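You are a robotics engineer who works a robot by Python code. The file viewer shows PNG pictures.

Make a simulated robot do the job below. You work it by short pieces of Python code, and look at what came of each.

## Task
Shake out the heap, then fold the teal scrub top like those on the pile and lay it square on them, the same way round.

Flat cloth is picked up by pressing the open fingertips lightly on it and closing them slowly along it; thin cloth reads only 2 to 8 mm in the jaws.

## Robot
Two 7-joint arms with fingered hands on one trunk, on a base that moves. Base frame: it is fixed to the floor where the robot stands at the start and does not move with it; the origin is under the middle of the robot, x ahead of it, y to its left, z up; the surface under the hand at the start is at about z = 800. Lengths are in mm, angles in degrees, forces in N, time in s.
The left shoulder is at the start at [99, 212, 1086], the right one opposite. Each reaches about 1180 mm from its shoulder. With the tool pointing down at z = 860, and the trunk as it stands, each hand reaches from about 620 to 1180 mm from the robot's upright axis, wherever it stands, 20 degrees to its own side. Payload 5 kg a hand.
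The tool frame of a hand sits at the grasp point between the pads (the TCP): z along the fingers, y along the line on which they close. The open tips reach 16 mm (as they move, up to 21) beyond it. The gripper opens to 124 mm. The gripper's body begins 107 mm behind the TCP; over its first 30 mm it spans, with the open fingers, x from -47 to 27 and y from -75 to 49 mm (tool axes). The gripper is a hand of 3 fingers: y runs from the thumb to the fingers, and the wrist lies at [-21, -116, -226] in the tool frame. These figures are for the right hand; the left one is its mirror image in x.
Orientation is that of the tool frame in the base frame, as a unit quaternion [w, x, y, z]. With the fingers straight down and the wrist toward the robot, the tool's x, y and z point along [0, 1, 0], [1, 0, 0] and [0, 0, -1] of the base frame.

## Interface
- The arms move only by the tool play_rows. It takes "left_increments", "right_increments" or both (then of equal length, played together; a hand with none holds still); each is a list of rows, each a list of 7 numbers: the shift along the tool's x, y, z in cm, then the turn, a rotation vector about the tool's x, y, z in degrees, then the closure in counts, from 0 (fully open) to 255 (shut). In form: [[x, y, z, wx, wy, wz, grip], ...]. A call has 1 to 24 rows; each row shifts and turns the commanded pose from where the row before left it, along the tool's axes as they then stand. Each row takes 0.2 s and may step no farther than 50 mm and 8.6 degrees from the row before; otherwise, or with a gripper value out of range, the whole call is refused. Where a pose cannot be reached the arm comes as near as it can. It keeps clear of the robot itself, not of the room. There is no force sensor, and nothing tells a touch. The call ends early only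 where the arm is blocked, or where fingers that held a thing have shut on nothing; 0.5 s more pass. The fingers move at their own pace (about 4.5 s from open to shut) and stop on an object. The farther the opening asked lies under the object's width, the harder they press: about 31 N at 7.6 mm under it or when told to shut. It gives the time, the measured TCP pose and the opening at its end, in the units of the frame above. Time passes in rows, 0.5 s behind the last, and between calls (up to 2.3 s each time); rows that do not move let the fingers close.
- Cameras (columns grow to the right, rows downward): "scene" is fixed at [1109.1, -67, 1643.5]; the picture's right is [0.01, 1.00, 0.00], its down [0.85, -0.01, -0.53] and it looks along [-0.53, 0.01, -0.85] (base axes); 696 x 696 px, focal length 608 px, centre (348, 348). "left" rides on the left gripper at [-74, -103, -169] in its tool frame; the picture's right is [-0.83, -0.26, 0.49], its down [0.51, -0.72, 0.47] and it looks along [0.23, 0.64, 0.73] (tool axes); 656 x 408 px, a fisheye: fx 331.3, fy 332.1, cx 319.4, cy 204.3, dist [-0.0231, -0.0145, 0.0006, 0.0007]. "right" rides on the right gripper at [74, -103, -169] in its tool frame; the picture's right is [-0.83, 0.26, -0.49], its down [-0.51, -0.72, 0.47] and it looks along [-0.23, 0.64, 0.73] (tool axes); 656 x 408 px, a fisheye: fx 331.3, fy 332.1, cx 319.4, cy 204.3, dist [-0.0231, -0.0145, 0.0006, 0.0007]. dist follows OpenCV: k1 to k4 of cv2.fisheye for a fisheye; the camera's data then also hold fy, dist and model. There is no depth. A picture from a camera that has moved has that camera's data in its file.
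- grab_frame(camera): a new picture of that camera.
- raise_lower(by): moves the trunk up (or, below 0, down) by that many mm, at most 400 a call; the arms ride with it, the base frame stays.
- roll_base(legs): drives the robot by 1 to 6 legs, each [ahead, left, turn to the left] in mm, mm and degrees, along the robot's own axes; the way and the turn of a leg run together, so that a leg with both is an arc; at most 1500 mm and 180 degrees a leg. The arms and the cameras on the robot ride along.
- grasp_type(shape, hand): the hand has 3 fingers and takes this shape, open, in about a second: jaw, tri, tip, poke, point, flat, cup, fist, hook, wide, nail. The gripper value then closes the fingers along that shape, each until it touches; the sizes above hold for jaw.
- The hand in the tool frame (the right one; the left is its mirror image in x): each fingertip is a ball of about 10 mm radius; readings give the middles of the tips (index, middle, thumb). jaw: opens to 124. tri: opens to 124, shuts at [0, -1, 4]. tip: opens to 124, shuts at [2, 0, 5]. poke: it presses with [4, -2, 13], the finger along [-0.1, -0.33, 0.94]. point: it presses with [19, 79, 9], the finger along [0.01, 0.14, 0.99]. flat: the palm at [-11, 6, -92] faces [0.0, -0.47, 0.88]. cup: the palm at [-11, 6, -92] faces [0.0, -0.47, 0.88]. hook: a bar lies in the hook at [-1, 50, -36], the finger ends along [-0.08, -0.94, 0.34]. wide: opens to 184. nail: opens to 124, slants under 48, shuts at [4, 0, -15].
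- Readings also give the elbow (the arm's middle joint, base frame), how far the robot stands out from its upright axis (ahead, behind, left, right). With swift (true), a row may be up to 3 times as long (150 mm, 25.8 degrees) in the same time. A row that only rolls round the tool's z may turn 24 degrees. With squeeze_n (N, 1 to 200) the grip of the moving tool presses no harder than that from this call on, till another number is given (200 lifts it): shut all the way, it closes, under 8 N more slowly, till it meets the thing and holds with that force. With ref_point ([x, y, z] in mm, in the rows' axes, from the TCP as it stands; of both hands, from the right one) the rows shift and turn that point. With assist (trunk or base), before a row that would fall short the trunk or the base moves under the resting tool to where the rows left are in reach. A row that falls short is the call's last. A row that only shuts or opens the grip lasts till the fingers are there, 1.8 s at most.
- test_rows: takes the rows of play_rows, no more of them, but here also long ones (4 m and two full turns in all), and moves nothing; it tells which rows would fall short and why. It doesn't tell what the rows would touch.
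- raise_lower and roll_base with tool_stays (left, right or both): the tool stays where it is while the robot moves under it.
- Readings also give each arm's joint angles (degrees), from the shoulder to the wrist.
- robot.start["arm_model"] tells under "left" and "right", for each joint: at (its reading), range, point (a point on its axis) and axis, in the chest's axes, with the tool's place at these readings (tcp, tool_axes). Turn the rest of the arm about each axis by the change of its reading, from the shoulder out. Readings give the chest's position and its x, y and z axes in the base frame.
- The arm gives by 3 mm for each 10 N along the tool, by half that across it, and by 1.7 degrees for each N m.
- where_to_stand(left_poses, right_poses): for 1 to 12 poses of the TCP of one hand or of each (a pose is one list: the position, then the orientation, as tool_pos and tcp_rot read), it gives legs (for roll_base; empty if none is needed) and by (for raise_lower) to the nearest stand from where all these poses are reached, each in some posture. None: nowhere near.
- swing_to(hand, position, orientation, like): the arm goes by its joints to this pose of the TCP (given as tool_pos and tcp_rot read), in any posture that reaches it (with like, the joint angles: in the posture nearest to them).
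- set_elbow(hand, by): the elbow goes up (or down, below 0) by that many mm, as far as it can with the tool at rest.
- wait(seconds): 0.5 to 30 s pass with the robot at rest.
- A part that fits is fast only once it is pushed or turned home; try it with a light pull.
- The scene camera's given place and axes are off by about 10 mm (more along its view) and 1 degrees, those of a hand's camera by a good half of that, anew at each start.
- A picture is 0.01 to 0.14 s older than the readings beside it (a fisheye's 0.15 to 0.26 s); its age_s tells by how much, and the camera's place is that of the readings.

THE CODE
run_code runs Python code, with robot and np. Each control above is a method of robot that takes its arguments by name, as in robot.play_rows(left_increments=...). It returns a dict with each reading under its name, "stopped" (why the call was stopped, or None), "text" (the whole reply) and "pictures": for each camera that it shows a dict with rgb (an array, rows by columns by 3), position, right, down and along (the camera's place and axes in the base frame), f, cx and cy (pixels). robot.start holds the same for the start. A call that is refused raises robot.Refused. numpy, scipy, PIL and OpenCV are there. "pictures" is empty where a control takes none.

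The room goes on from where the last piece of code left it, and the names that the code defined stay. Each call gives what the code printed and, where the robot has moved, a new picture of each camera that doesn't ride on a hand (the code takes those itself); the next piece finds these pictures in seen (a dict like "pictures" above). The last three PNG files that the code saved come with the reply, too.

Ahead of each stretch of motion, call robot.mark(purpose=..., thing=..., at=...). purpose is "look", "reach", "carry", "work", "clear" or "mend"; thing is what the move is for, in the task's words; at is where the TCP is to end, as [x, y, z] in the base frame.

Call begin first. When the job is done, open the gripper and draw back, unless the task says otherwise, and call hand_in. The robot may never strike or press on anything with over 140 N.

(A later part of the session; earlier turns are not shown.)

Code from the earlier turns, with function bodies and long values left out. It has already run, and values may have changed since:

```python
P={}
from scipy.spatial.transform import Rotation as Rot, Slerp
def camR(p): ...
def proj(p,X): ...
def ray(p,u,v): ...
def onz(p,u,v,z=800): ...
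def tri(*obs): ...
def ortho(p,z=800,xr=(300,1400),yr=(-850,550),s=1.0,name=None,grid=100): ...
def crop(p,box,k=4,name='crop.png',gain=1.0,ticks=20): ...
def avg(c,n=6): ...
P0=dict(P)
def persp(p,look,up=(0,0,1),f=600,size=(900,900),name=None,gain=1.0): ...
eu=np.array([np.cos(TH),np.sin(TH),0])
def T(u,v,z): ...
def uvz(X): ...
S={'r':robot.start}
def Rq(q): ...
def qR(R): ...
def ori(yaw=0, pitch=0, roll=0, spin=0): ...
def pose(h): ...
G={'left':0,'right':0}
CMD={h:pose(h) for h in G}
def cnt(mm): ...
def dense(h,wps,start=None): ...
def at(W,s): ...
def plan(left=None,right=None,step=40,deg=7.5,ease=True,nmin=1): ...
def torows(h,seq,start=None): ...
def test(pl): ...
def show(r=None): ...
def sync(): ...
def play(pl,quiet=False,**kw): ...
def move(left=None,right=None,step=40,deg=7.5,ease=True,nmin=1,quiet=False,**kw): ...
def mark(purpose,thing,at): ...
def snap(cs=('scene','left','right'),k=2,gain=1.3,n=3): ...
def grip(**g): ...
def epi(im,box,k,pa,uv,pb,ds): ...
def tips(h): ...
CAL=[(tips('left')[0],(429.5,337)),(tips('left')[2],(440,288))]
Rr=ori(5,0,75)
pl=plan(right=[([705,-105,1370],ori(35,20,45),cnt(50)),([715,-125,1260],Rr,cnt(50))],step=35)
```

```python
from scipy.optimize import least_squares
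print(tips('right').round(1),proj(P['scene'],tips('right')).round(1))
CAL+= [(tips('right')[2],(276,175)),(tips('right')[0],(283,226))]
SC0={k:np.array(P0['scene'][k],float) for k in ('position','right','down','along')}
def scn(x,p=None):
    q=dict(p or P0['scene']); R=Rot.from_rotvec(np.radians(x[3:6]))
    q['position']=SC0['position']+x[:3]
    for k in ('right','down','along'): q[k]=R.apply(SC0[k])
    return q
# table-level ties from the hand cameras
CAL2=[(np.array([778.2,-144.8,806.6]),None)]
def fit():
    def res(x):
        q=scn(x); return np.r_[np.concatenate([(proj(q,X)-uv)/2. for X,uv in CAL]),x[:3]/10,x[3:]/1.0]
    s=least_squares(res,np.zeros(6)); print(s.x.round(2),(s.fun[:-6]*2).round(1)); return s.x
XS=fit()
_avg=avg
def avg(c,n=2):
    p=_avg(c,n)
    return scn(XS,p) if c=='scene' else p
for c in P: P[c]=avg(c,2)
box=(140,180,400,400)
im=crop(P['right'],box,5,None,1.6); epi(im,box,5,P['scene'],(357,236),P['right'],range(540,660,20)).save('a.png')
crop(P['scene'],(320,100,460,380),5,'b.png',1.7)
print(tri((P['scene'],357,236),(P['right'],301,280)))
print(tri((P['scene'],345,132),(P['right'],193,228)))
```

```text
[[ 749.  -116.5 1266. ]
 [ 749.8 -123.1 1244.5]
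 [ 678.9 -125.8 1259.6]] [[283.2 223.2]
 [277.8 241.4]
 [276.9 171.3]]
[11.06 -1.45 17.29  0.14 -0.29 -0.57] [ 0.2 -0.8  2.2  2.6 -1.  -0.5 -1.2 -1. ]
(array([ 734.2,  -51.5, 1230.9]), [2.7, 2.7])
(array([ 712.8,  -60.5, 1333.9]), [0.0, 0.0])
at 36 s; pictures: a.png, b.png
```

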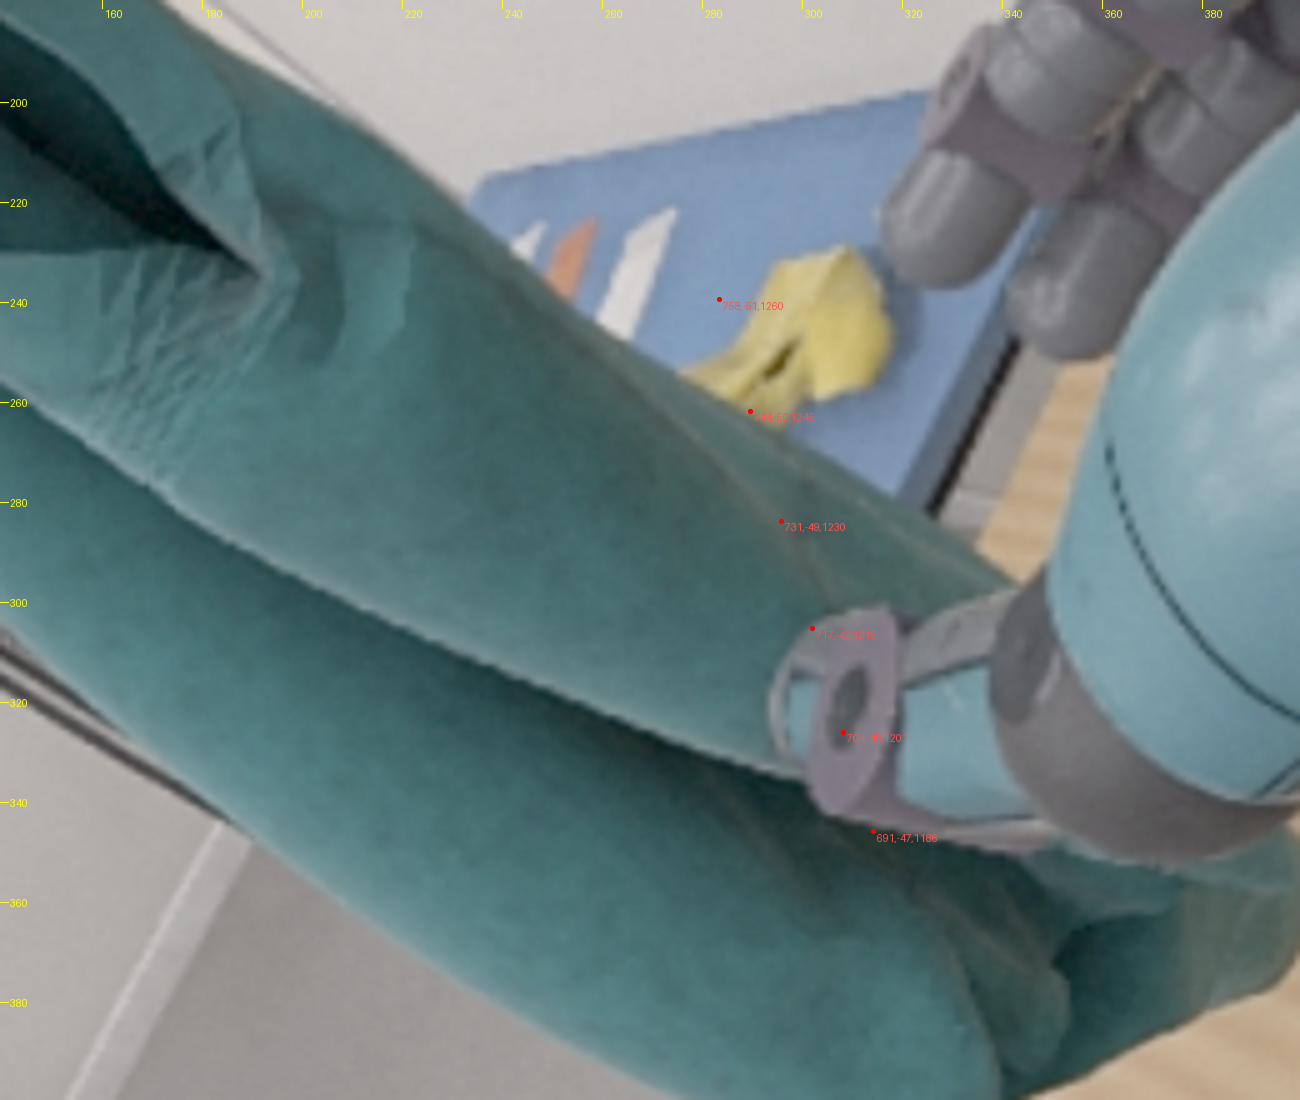

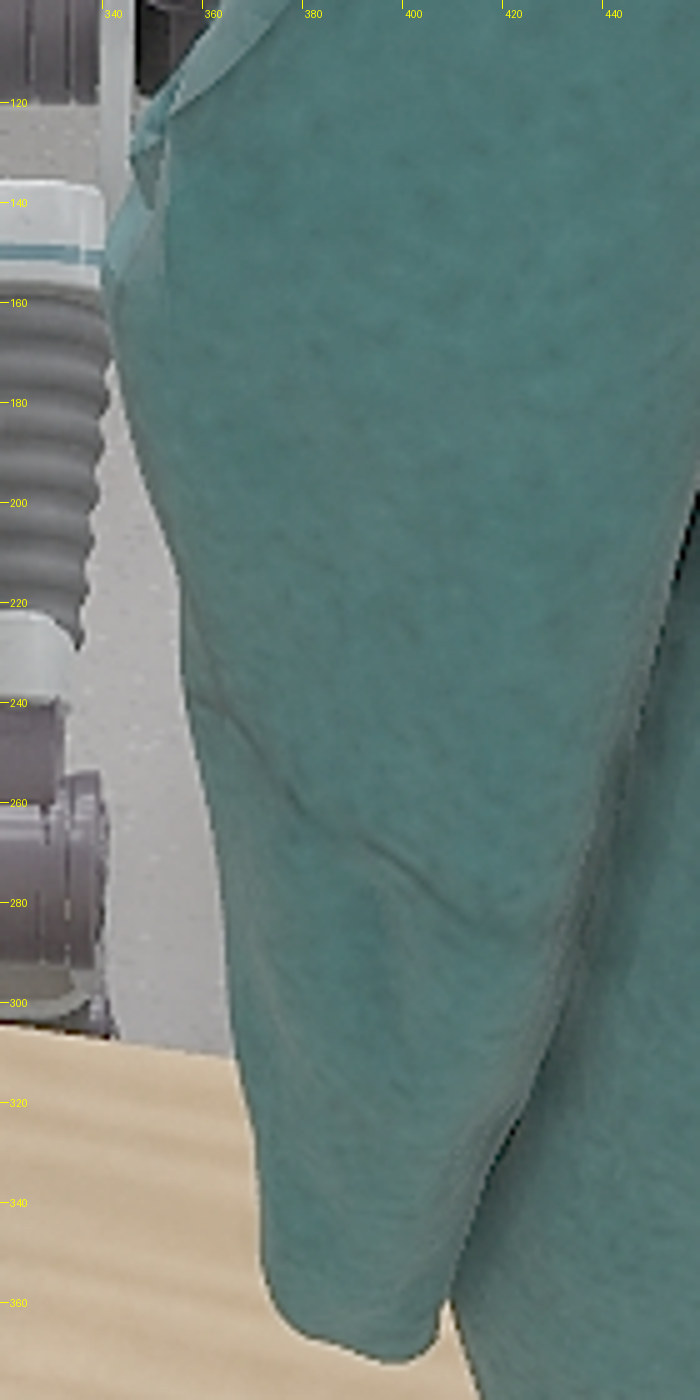

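```python
Rr=ori(10,0,75)
mark('reach','teal scrub top, right shoulder',[724,-27,1236])
move(right=[([730,-75,1245],Rr,cnt(66)),([724,-27,1236],Rr,cnt(66))],step=[30,18])
for c in P: P[c]=avg(c,1)
crop(P['right'],(140,140,420,408),4,'a.png',1.6)
crop(P['scene'],(220,100,460,380),4.5,'b.png',1.7)
```

```text
left [ 720.9   64.8 1559.2] uvz [ 694.6  203.6 1559.2] err [ 0.9 -0.2 -0.8] 0.1 open 0.0 q [155.3, 33.2, -53.8, 95.6, 56.5, -85.2, 59.9] elb [452.2, 450.0, 1308.0]
right [ 724.   -27.2 1236.1] uvz [ 715.5  113.9 1236.1] err [-0.  -0.2  0.1] 0.3 open 63.6 q [-20.9, 123.5, 72.3, 110.5, 143.5, -18.7, 46.6] elb [349.9, -591.9, 1236.2]
t 37.8 stopped None chest [82.9, -0.2, 1098.0] [-274.0, 289.0]
at 38 s; pictures: scene, a.png, b.png
```

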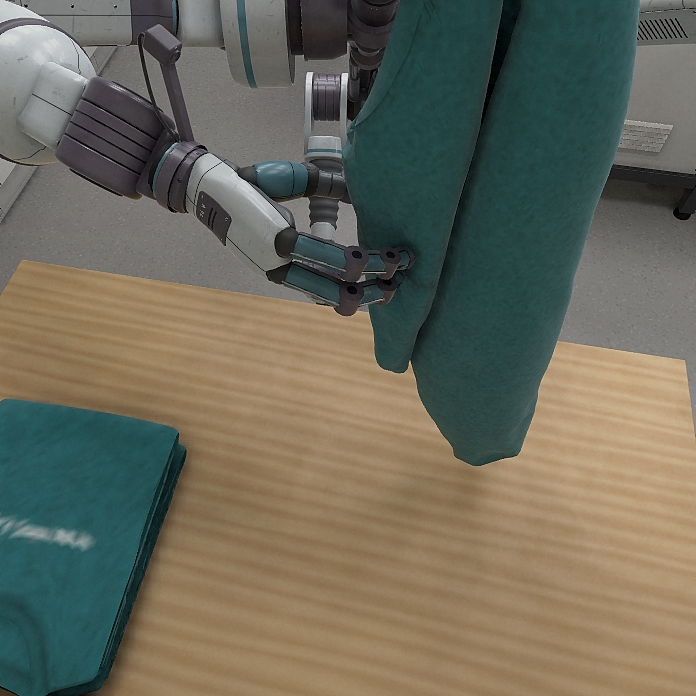

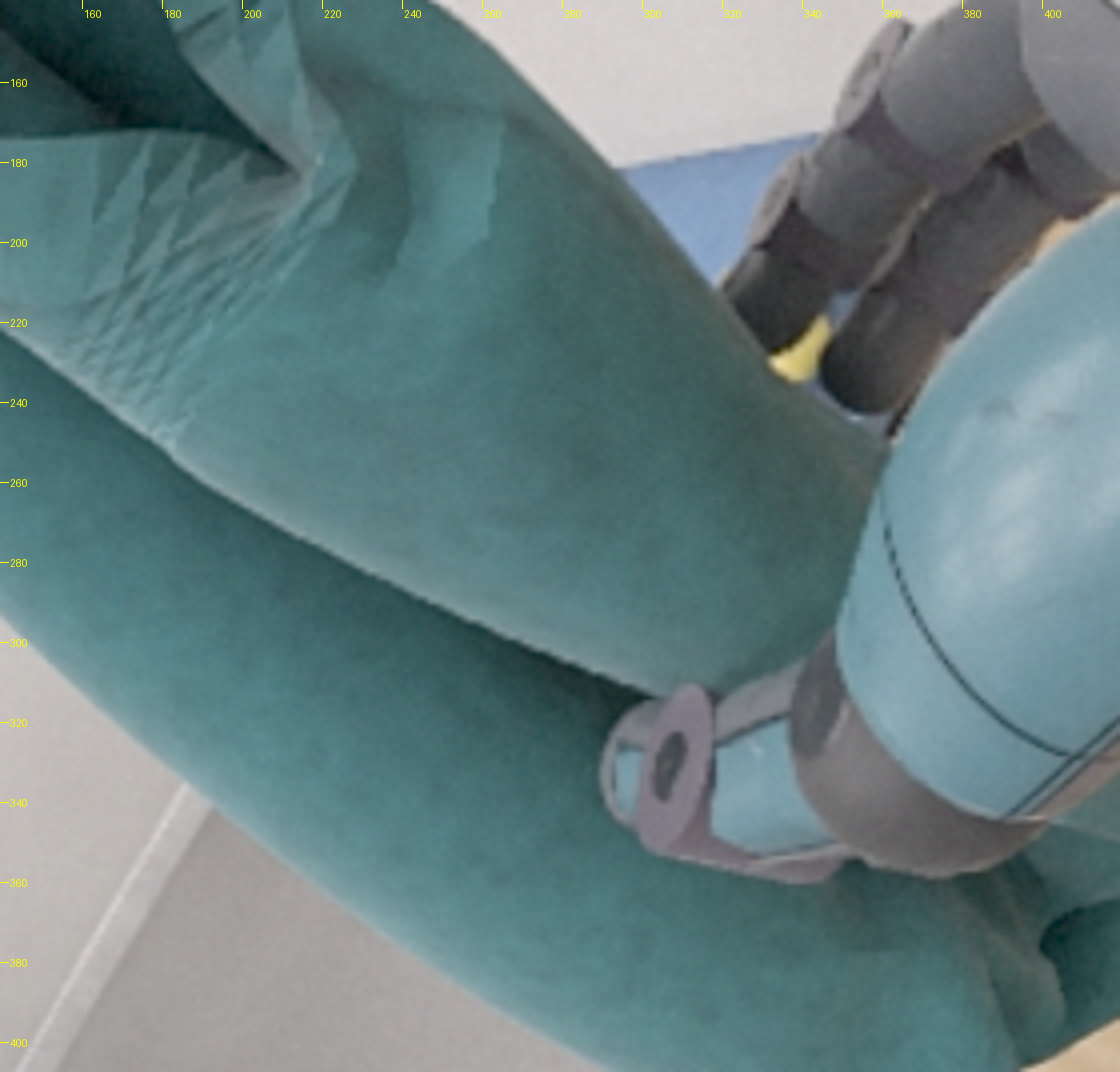

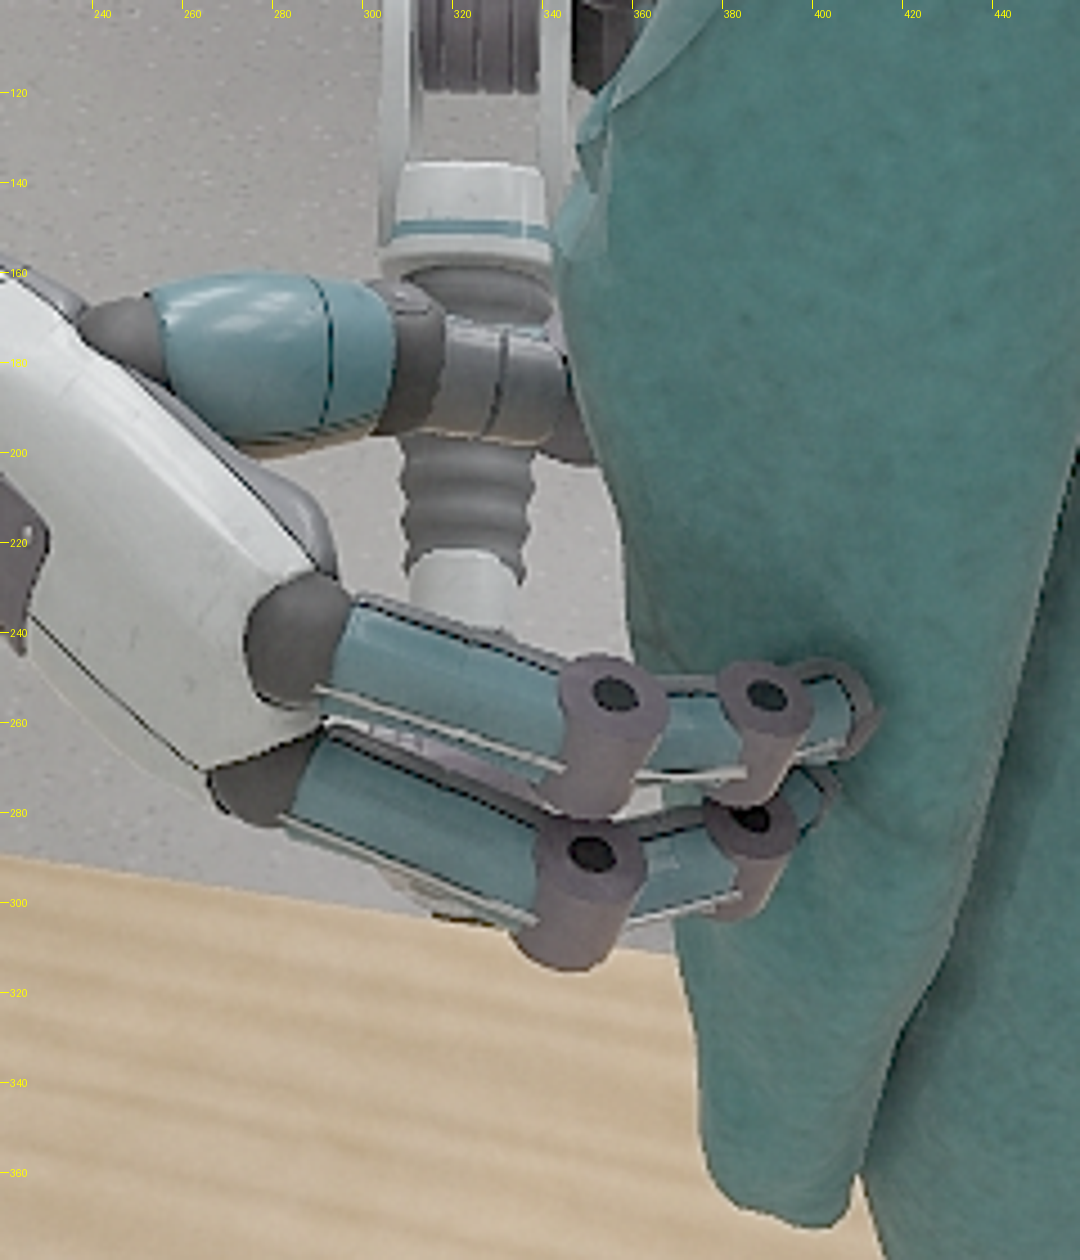

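```python
mark('work','teal scrub top, pinch the right shoulder',CMD['right'][0])
grip(right=255)
print(S['r']['right_fingertips'])
YT=-11.2
pl=plan(left=[(T(705,290,1545),ori(YT,45,-12)),(T(720,392,1520),ori(YT,45,-8))],
        right=[(T(718,40,1350),ori(0,20,45)),(T(720,58,1520),ori(YT,45,8))],step=40)
test(pl)
mark('work','teal scrub top, spread by the shoulders',T(720,58,1520))
play(pl)
for c in P: P[c]=avg(c,1)
crop(P['left'],(0,0,656,408),2,'a.png',1.4,50)
crop(P['right'],(0,0,656,408),2,'b.png',1.4,50)
```

```text
left [ 720.9   65.  1559.2] uvz [ 694.5  203.8 1559.2] err [ 0.9 -0.  -0.8] 0.1 open 0.0 q [155.3, 33.2, -53.8, 95.6, 56.5, -85.2, 59.9] elb [452.0, 450.0, 1307.0]
right [ 724.2  -27.2 1236.1] uvz [ 715.7  114.  1236.1] err [ 0.2 -0.2  0.1] 0.3 open 0.0 q [-20.9, 123.5, 72.3, 110.5, 143.5, -18.7, 46.6] elb [349.9, -591.9, 1236.2]
t 42.2 stopped None chest [83.0, -0.1, 1097.9] [-274.0, 289.0]
[[8.3, 6.5, 5.9], [-17.2, 5.4, 3.7], [0.4, -12.3, 5.4]]
every row is in reach
left fingertips at the last pose, as now bent (base frame): [[789.0, 237.0, 1521.0], [793.0, 262.0, 1515.0], [776.0, 245.0, 1506.0]]
right fingertips at the last pose, as now bent (base frame): [[728.0, -77.0, 1522.0], [721.0, -100.0, 1519.0], [713.0, -81.0, 1509.0]]
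left [ 783.6  244.9 1518.7] uvz [ 721.1  392.4 1518.7] err [ 1.2  0.2 -1.3] 0.2 open 0.0 q [148.0, 47.0, -50.6, 92.2, 63.5, -74.6, 38.3] elb [413.1, 543.0, 1235.1]
right [ 718.5  -83.5 1520.3] uvz [ 721.    57.6 1520.3] err [ 0.9 -0.5  0.3] 0.0 open 0.0 q [11.2, 146.7, 74.7, 99.7, 67.5, -78.4, 82.3] elb [285.1, -446.1, 1460.9]
t 45.6 stopped None chest [83.3, 0.2, 1097.2] [-274.0, 289.0]
at 46 s; pictures: scene, a.png, b.png
```

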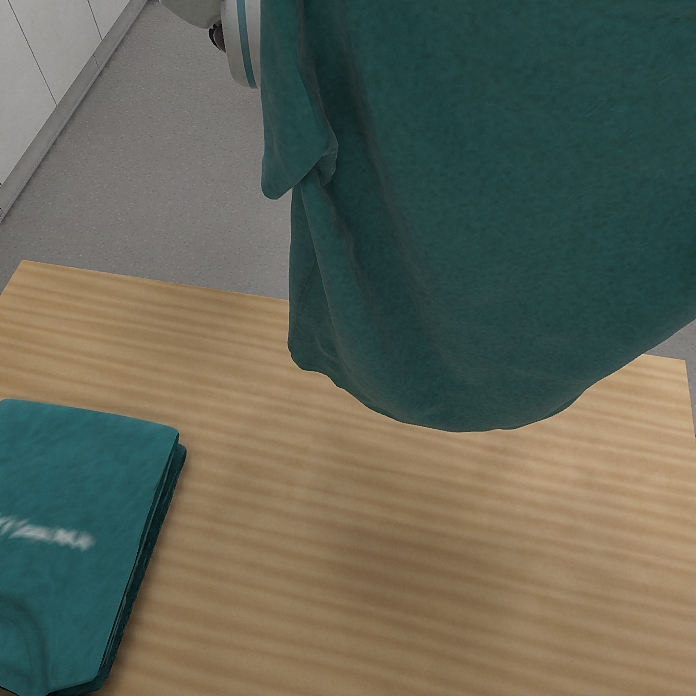

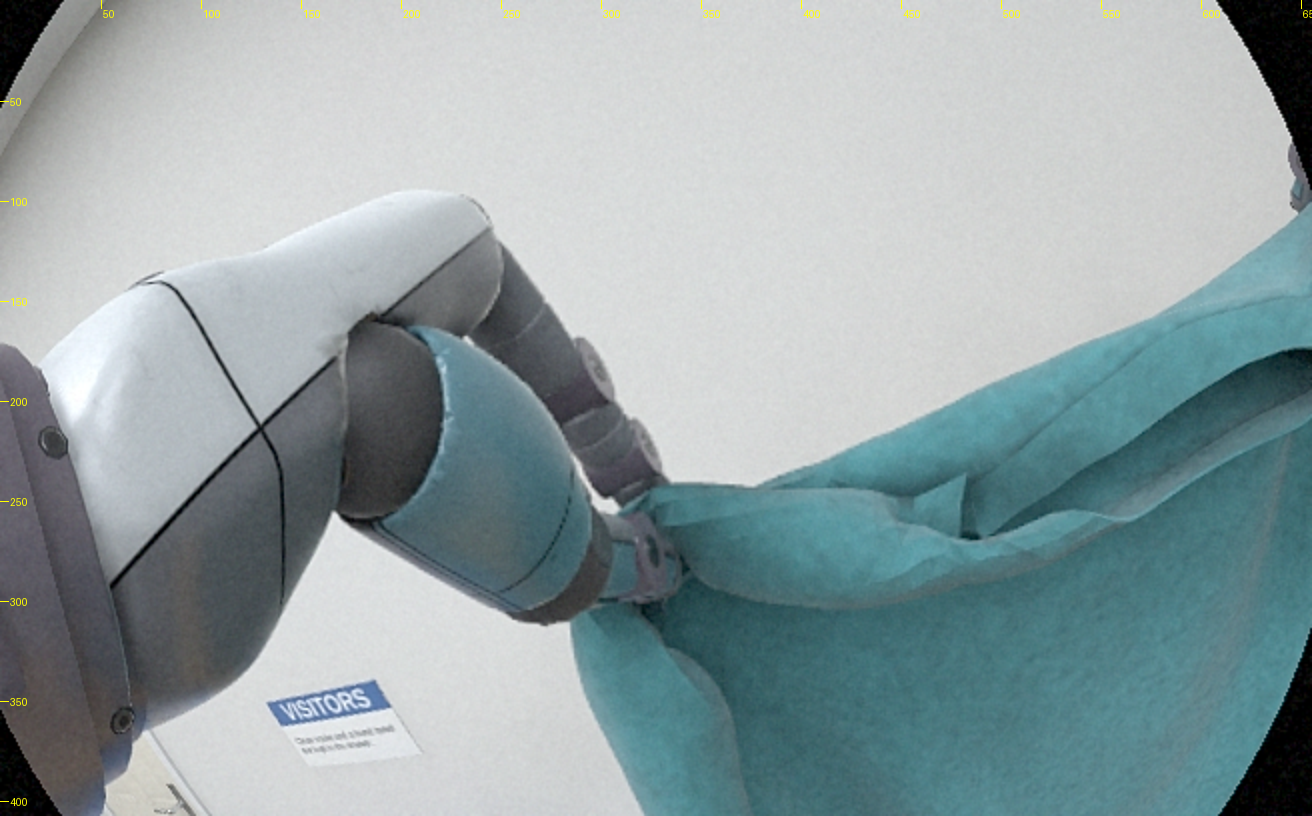

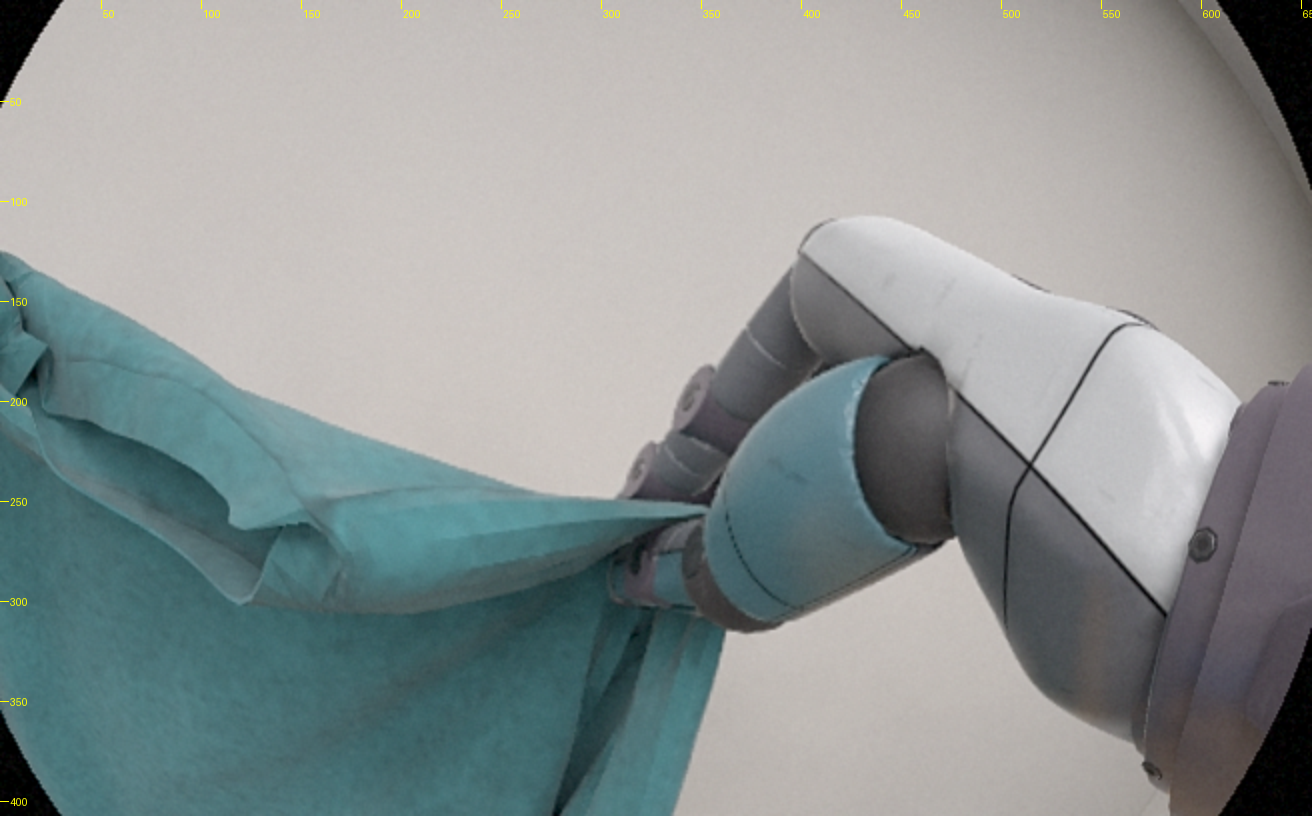

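```python
def onu(p,px,u):
    d=ray(p,*px); o=p['position']; return uvz(o+d*(u-o@eu)/(d@eu))
for px in [(465,431),(292,355),(580,395),(270,197),(320,180)]:
    print(px,[onu(P['scene'],px,u) for u in (680,720,760,800)])
def PQ(p,R): return [float(x) for x in p]+qR(R)
def wts(L=None,R=None):
    kw={}
    if L: kw['left_poses']=[PQ(*a) for a in L]
    if R: kw['right_poses']=[PQ(*a) for a in R]
    r=robot.where_to_stand(**kw); print(r['text'][:600]); return r
# lay-down
wts([(T(1130,392,1450),ori(YT,60,-8)),(T(800,392,1100),ori(YT,45,-8)),(T(600,392,830),ori(YT,30,-8))],
    [(T(1130,58,1450),ori(YT,60,8)),(T(800,58,1100),ori(YT,45,8)),(T(600,58,830),ori(YT,30,8))])
# left side fold
wts([(T(1150,450,817),ori(YT-90,0,10)),(T(1150,270,830),ori(YT-90,-15,10))],[(T(660,540,817),ori(YT+90,0)),(T(660,180,830),ori(YT+90,25))])
wts([(T(660,-100,817),ori(YT-90,0)),(T(660,270,830),ori(YT-90,25))],[(T(1150,0,817),ori(YT+90,0,-10)),(T(1150,180,830),ori(YT+90,-15,-10))])
```

```text
(465, 431) [array([680. , 270.9, 748.6]), array([720. , 259.7, 833. ]), array([760. , 248.6, 917.5]), array([ 800. ,  237.4, 1001.9])]
(292, 355) [array([680. ,  -4.7, 909.3]), array([720. ,   9.7, 978.8]), array([ 760. ,   24. , 1048.4]), array([ 800. ,   38.4, 1118. ])]
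(580, 395) [array([680. , 399.8, 919.1]), array([720. , 376.7, 987.7]), array([ 760. ,  353.6, 1056.4]), array([ 800. ,  330.5, 1125. ])]
(270, 197) [array([ 680. ,   -3.4, 1218.7]), array([ 720. ,   10.8, 1259.6]), array([ 760. ,   25.1, 1300.6]), array([ 800. ,   39.3, 1341.5])]
(320, 180) [array([ 680. ,   49.2, 1249.7]), array([ 720. ,   58.6, 1287.8]), array([ 760. ,   67.9, 1325.8]), array([ 800. ,   77.3, 1363.9])]
legs: [[150.0, 0.0, 0.0]]
by: 200.0
legs: [[300.0, 150.0, 0.0], [0.0, 0.0, -30.0]]
by: 0.0
legs: [[300.0, 75.0, 0.0]]
by: 0.0
at 48 s; pictures: scene
```

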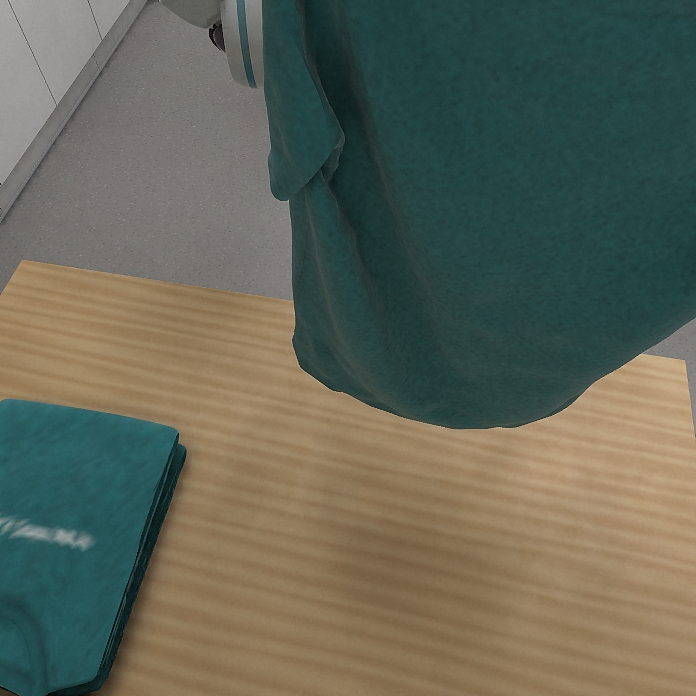

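```python
AM=robot.start['arm_model']
def fk_chest(h,q):
    m=AM[h]; R=np.eye(3); t=np.zeros(3); pts=[]
    for i in range(7):
        a=np.array(m['axis'][i]); a=a/np.linalg.norm(a); p=np.array(m['point'][i])
        pts.append(R@p+t)
        Ri=Rot.from_rotvec(a*np.radians(q[i]-m['at'][i])).as_matrix()
        t=t+R@(p-Ri@p); R=R@Ri
    return R@np.array(m['tcp'])+t, R@np.array(m['tool_axes']).T, np.array(pts)
def chest(): r=S['r']; return np.array(r['chest position']),np.array(r['chest axes']).T
for h in G:
    c,C=chest(); p,R,pts=fk_chest(h,S['r'][h+'_joint angles']); print(h,(c+C@p).round(),pose(h)[0],(pts@C.T+c).round())
def relT(bu,bv,head):
    # maps a pose wanted with the base at (bu,bv,head) to the equal pose from the base as it stands
    x,y,th=S['r']['robot x, y, heading']; b=T(bu,bv,0); Rb=Rot.from_euler('z',th-head,degrees=True)
    return lambda p,R:(Rb.apply(np.array(p)-b)+np.array([x,y,0]),Rb*R)
def ok(stand,L=None,R=None):
    f=relT(*stand); kw={}
    if L: kw['left_poses']=[PQ(*f(*a)) for a in L]
    if R: kw['right_poses']=[PQ(*f(*a)) for a in R]
    r=robot.where_to_stand(**kw); return r['text'].replace('\n',' ')[:90]
import time
for st in [(100,225,YT),(170,225,YT),(240,225,YT)]:
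    t0=time.time()
    print(st,'top',ok(st,[(T(1150,392,1400),ori(YT,55,-8))],[(T(1150,58,1400),ori(YT,55,8))]))
    for pit,yw in [(0,0),(0,30),(20,30)]:
        print(st,'end',pit,yw,ok(st,[(T(590,392,830),ori(YT-yw,pit,-8))],[(T(590,58,830),ori(YT+yw,pit,8))]))
    print(time.time()-t0)
```

```text
left [ 783.  244. 1520.] [ 783.6  244.9 1518.7] [[  99.  128. 1085.]
 [  99.  212. 1085.]
 [ 190.  317. 1122.]
 [ 413.  543. 1235.]
 [ 473.  490. 1357.]
 [ 553.  324. 1594.]
 [ 606.  312. 1586.]]
right [ 719.  -84. 1520.] [ 718.5  -83.5 1520.3] [[  99. -128. 1085.]
 [  99. -212. 1085.]
 [ 150. -290. 1194.]
 [ 285. -445. 1461.]
 [ 356. -334. 1523.]
 [ 476.  -68. 1594.]
 [ 529.  -78. 1587.]]
(100, 225, -11.2) top legs: [[75.0, 0.0, 0.0]] by: 0.0
(100, 225, -11.2) end 0 0 legs: [] by: 200.0
(100, 225, -11.2) end 0 30 legs: [] by: 100.0
(100, 225, -11.2) end 20 30 legs: [] by: 200.0
0.6283504962921143
(170, 225, -11.2) top legs: [] by: 0.0
(170, 225, -11.2) end 0 0 legs: [[-150.0, 0.0, 0.0]] by: 0.0
(170, 225, -11.2) end 0 30 legs: [] by: 200.0
(170, 225, -11.2) end 20 30 legs: [] by: 200.0
0.6565146446228027
(240, 225, -11.2) top legs: [] by: 0.0
(240, 225, -11.2) end 0 0 legs: [[-225.0, 0.0, 0.0]] by: 0.0
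(240, 225, -11.2) end 0 30 legs: [[-75.0, 0.0, 0.0]] by: 200.0
(240, 225, -11.2) end 20 30 legs: [[-75.0, 0.0, 0.0]] by: 200.0
0.6682038307189941
at 48 s; pictures: scene
```

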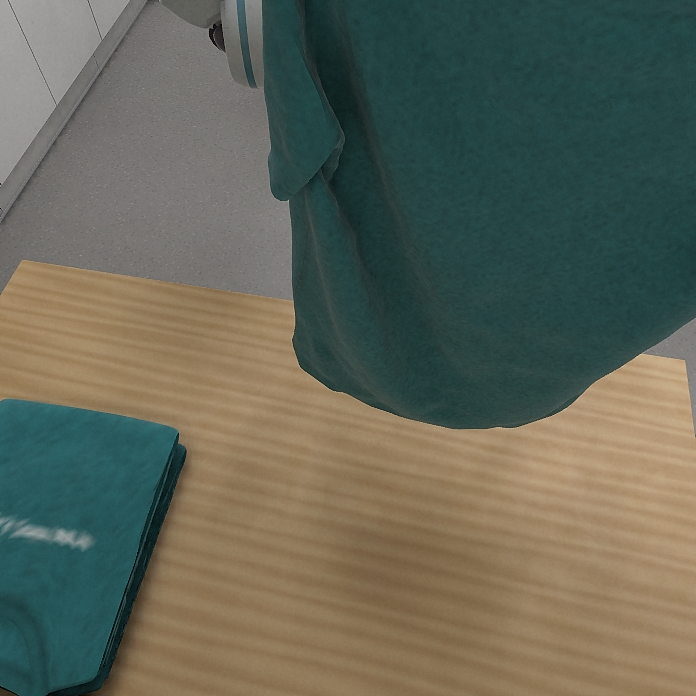

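```python
offs=[(20,55),(-20,-35),(25,55),(-20,-35),(25,55),(0,0),(0,0)]
pl={h:[(CMD[h][0]+T(du,0,dz),CMD[h][1],255) for du,dz in offs] for h in G}
test(pl)
mark('work','teal scrub top, shake out',CMD['right'][0])
play(pl,swift=True)
for c in P: P[c]=avg(c,1)
crop(P['left'],(0,0,656,408),1.5,'a.png',1.4,50)
crop(P['right'],(0,0,656,408),1.5,'b.png',1.4,50)
```

```text
right hand would fall short: row 1, 3, 5 (row 1: joint 2 at its end (1 is at the shoulder); short by 33.0 mm and 0.0 degrees; another posture of the arm reaches the last pose; with assist the robot looks for a place from which the rows are in reach)
left fingertips at the last pose, as now bent (base frame): [[789.0, 237.0, 1521.0], [793.0, 262.0, 1516.0], [776.0, 245.0, 1506.0]]
right fingertips at the last pose, as now bent (base frame): [[728.0, -77.0, 1522.0], [721.0, -99.0, 1519.0], [713.0, -81.0, 1509.0]]
left [ 801.8  240.2 1575.3] uvz [ 739.9  391.4 1575.3] err [19.4 -4.5 55.3] 0.2 open 0.0 q [152.7, 41.3, -51.2, 81.8, 63.6, -75.3, 33.5] elb [426.8, 506.9, 1275.2]
right [ 726.6  -87.3 1545.5] uvz [ 729.7   55.5 1545.5] err [ 9.  -4.3 25.5] 0.1 open 0.0 q [-0.4, 146.5, 90.9, 95.6, 60.4, -86.9, 74.7] elb [348.1, -446.1, 1424.0]
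t 50.2 stopped None chest [83.1, -0.1, 1098.4] [-274.0, 289.0]
at 51 s; pictures: scene, a.png, b.png
```

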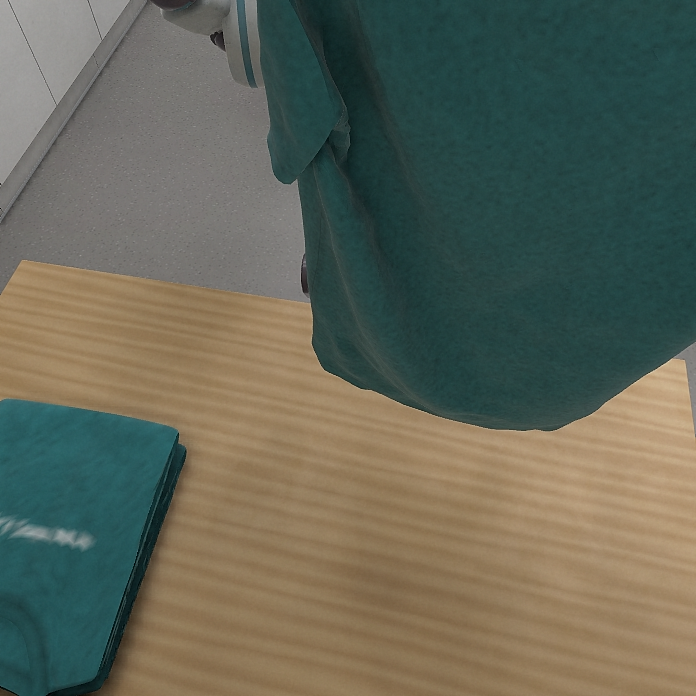

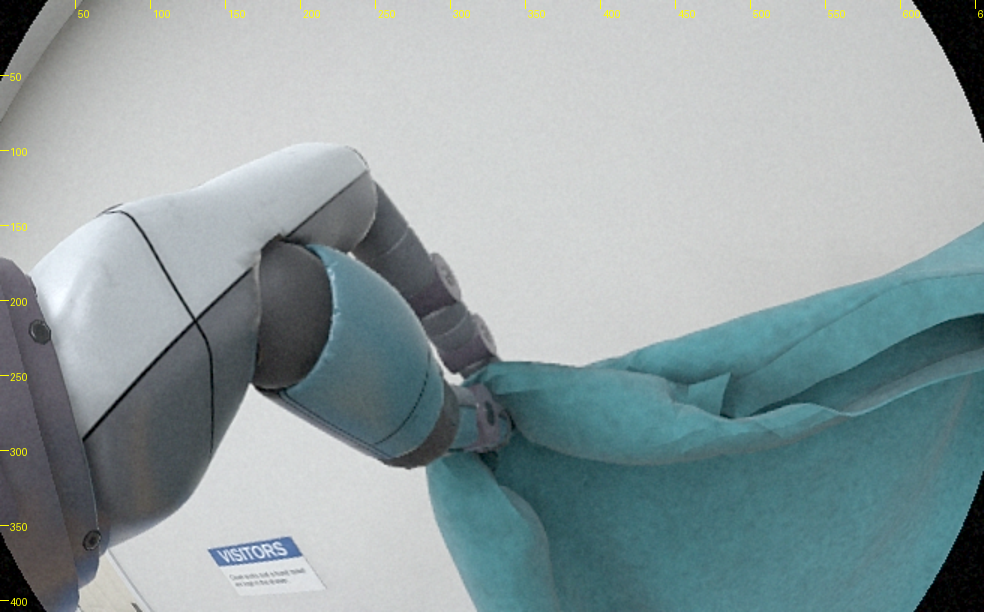

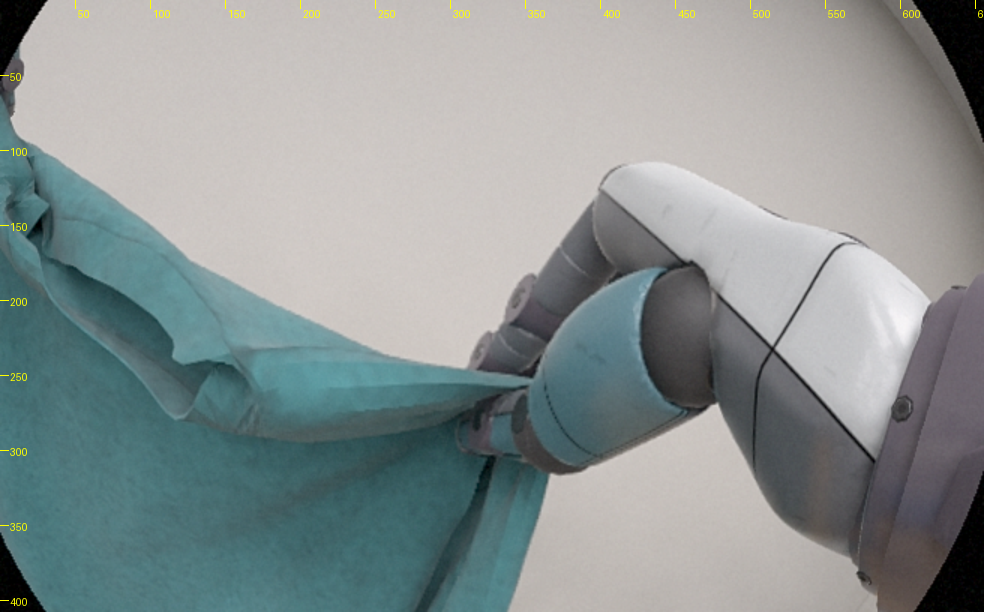

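```python
print(S['r']['text'][:700]); sync()
def test(pl,verbose=True):
    N=len(next(iter(pl.values()))); k=int(np.ceil(N/24)); idx=sorted(set(list(range(k-1,N,k))+[N-1]))[-24:]
    r=robot.test_rows(**{h+'_increments':torows(h,[s[i] for i in idx]) for h,s in pl.items()})
    good=r['text'].startswith('every row')
    if verbose or not good: print('\n'.join(l for l in r['text'].split('\n') if 'fingertips' not in l)[:900])
    return good
def play(pl,quiet=False,check=True,**kw):
    if check and not test(pl,False): raise Exception('not in reach')
    N=len(next(iter(pl.values()))); k=int(np.ceil(N/24)); m=int(np.ceil(N/k))
    for i in range(0,N,m):
        r=robot.play_rows(**{h+'_increments':torows(h,s[i:i+m]) for h,s in pl.items()},**kw); S['r']=r
        for h,s in pl.items(): e=s[i:i+m][-1]; CMD[h]=(e[0],e[1]); G[h]=e[2]
        far=max(np.linalg.norm(pose(h)[0]-CMD[h][0]) for h in pl)
        if r['stopped'] or far>15:
            print('STOPPED',r['stopped'],far,r['text'][:400]); show(); sync(); raise Exception('stopped')
    if not quiet: show()
    return r
mark('work','teal scrub top, stand up to shake it out',CMD['right'][0])
r=robot.raise_lower(by=200,tool_stays='both'); S['r']=r; show(); print(r['chest axes'],r['stands out']); sync()
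```

```text
time_s: 50.2
left_tool_pos: [801.8, 240.2, 1575.3]
left_tcp_rot: [0.335, 0.696, 0.606, 0.191]
left_opening: 0.0
left_shape: jaw
left_fingertips: [[-7.0, 5.0, 5.1], [19.4, 4.2, 6.1], [1.1, -13.9, 5.2]]
left_joint angles: [152.7, 41.3, -51.2, 81.8, 63.6, -75.3, 33.5]
left_elbow: [426.8, 506.9, 1275.2]
right_tool_pos: [726.6, -87.3, 1545.5]
right_tcp_rot: [0.253, 0.729, 0.565, 0.292]
right_opening: 0.0
right_shape: jaw
right_fingertips: [[8.1, 7.4, 5.7], [-15.7, 4.4, 4.5], [0.4, -12.3, 5.4]]
right_joint angles: [-0.4, 146.5, 90.9, 95.6, 60.4, -86.9, 74.7]
right_elbow: [348.1, -446.1, 1424.0]
right hand out of reach, approached as far as the arm can: row 1 (row 1: joint 2 at its end (1 is at the
left [ 802.5  240.5 1574.2] uvz [ 740.5  391.8 1574.2] err [ 0.7  0.3 -1.1] 0.0 open 0.0 q [124.7, 54.0, -57.7, 101.6, 57.6, -62.0, 46.0] elb [355.9, 581.0, 1364.1]
right [ 726.8  -86.5 1544.5] uvz [ 729.8   56.3 1544.5] err [ 0.2  0.8 -1. ] 0.1 open 0.0 q [-19.9, 141.0, 79.5, 114.7, 49.3, -84.1, 93.8] elb [332.8, -485.0, 1568.0]
t 54.3 stopped None chest [42.3, 0.2, 1291.7] [-474.0, 89.0]
[[0.9202, 0.0, -0.3914], [0.0, 1.0, -0.0001], [0.3914, 0.0001, 0.9202]] [830.0, 260.0, 680.0, 570.0]
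at 54 s; pictures: scene
```

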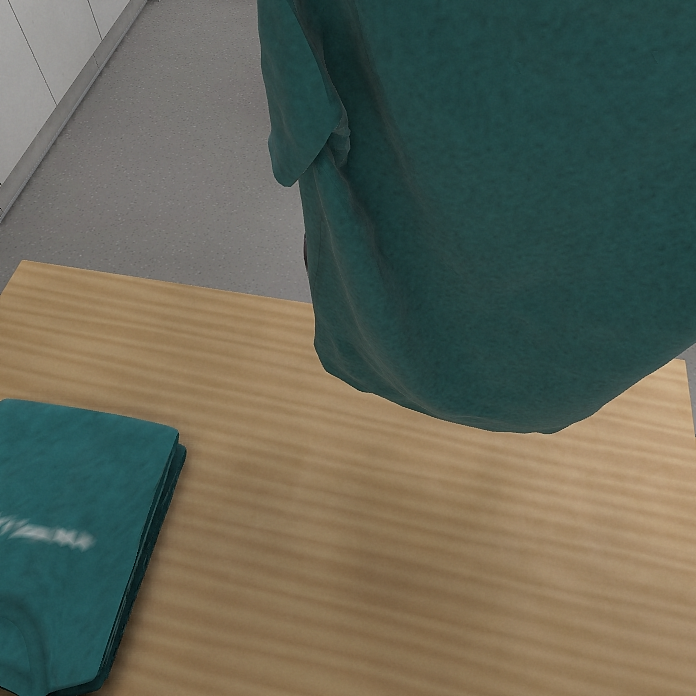

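```python
for st in [(100,215,YT),(140,215,YT),(180,215,YT),(220,215,YT)]:
    print(st,'top',ok(st,[(T(1150,392,1400),ori(YT,55,-8))],[(T(1150,58,1400),ori(YT,55,8))]))
    for pit,yw in [(0,0),(10,15),(30,15)]:
        print(st,'end',pit,yw,ok(st,[(T(590,392,830),ori(YT-yw,pit,-8))],[(T(590,58,830),ori(YT+yw,pit,8))]))
    print('far', ok(st,[(T(1120,430,817),ori(YT-30,25,0))],[(T(1120,20,817),ori(YT+30,25,0))]))
```

```text
(100, 215, -11.2) top legs: [[75.0, 0.0, 0.0]] by: 0.0
(100, 215, -11.2) end 0 0 legs: [] by: 0.0
(100, 215, -11.2) end 10 15 legs: [] by: 0.0
(100, 215, -11.2) end 30 15 legs: [] by: 0.0
far legs: [[75.0, 0.0, 0.0]] by: -100.0
(140, 215, -11.2) top legs: [] by: 0.0
(140, 215, -11.2) end 0 0 legs: [] by: 0.0
(140, 215, -11.2) end 10 15 legs: [] by: 0.0
(140, 215, -11.2) end 30 15 legs: [] by: 0.0
far legs: [] by: -200.0
(180, 215, -11.2) top legs: [] by: 0.0
(180, 215, -11.2) end 0 0 legs: [[-75.0, 0.0, 0.0]] by: 0.0
(180, 215, -11.2) end 10 15 legs: [[-75.0, 0.0, 0.0]] by: 0.0
(180, 215, -11.2) end 30 15 legs: [] by: 0.0
far legs: [] by: -100.0
(220, 215, -11.2) top legs: [] by: 0.0
(220, 215, -11.2) end 0 0 legs: [[-75.0, 0.0, 0.0]] by: 0.0
(220, 215, -11.2) end 10 15 legs: [[-75.0, 0.0, 0.0]] by: 0.0
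(220, 215, -11.2) end 30 15 legs: [[-75.0, 0.0, 0.0]] by: 0.0
far legs: [] by: -100.0
at 55 s; pictures: scene
```

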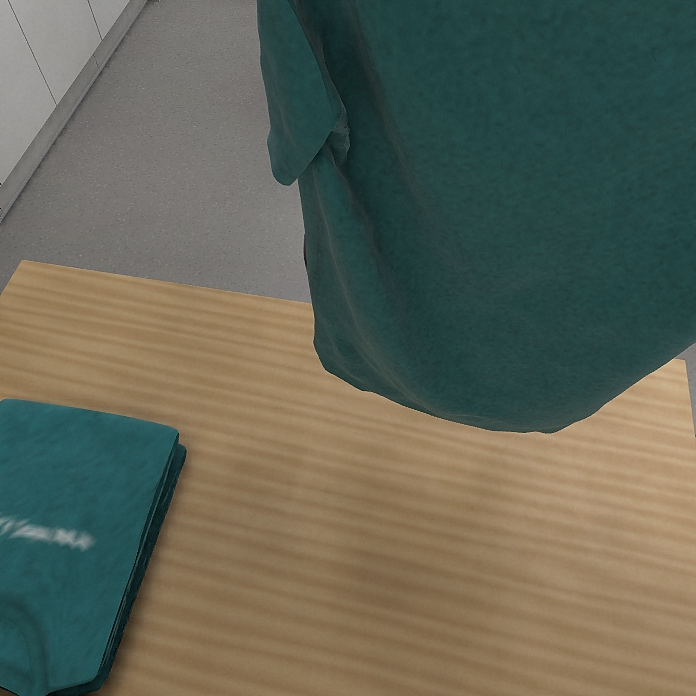

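```python
mark('carry','teal scrub top, to the free part of the table',T(877,128,1545))
r=robot.roll_base(legs=[[169,197,-11.3]]); S['r']=r; sync(); show(); print(r['robot x, y, heading'],uvz(list(r['robot x, y, heading'][:2])+[0]))
```

```text
left [1017.2  258.6 1577. ] uvz [ 947.6  451.3 1577. ] err [0. 0. 0.] 0.0 open 0.0 q [124.7, 53.9, -57.7, 101.6, 57.6, -62.0, 46.0] elb [647.9, 680.0, 1364.9]
right [ 880.   -47.7 1546.8] uvz [ 872.5  124.1 1546.8] err [0. 0. 0.] 0.0 open 0.0 q [-19.8, 141.0, 79.5, 114.7, 49.3, -84.1, 93.7] elb [418.9, -362.0, 1569.0]
t 57.8 stopped None chest [225.6, 169.7, 1291.7] [-474.0, 89.0]
[186.0, 177.9, -11.1] [147.9 210.6   0. ]
at 58 s; pictures: scene
```

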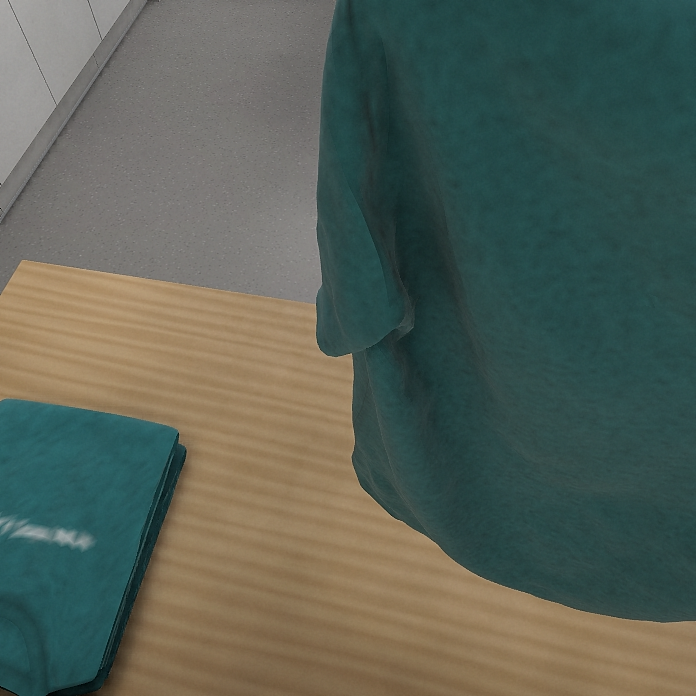

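```python
VC=212; HW=167
def both(u,z,pit,yw=0,rl=8,hw=None,vc=None,g=None):
    hw=HW if hw is None else hw; vc=VC if vc is None else vc
    return (T(u,vc+hw,z),ori(YT-yw,pit,-rl),g),(T(u,vc-hw,z),ori(YT+yw,pit,rl),g)
def two(lst): return dict(left=[a[0] for a in lst],right=[a[1] for a in lst])
pl=plan(**two([both(900,1510,50)]),step=35)
for du,dz in [(20,55),(-20,-35),(25,55),(-20,-35),(25,55),(-10,-20),(0,0),(0,0)]:
    a=both(900+du,1510+dz,50,g=255)
    pl['left'].append(a[0]); pl['right'].append(a[1])
mark('work','teal scrub top, shake out',T(900,45,1510))
play(pl,swift=True)
for c in P: P[c]=avg(c,1)
crop(P['left'],(0,0,656,408),1.5,'a.png',1.4,50)
crop(P['right'],(0,0,656,408),1.5,'b.png',1.4,50)
```

```text
left [ 959.7  198.8 1507.5] uvz [ 902.8  381.4 1507.5] err [ 3.2  1.8 -2.5] 0.2 open 0.0 q [121.8, 51.3, -61.7, 119.6, 33.8, -77.9, 69.8] elb [666.9, 661.1, 1349.1]
right [ 895.1 -128.6 1508.3] uvz [ 903.    47.7 1508.3] err [ 3.5  2.1 -1.7] 0.1 open 0.0 q [-24.3, 126.3, 77.1, 119.6, 38.8, -65.4, 88.9] elb [366.0, -442.9, 1488.2]
t 61.7 stopped None chest [228.5, 171.1, 1290.7] [-474.0, 89.0]
at 62 s; pictures: scene, a.png, b.png
```

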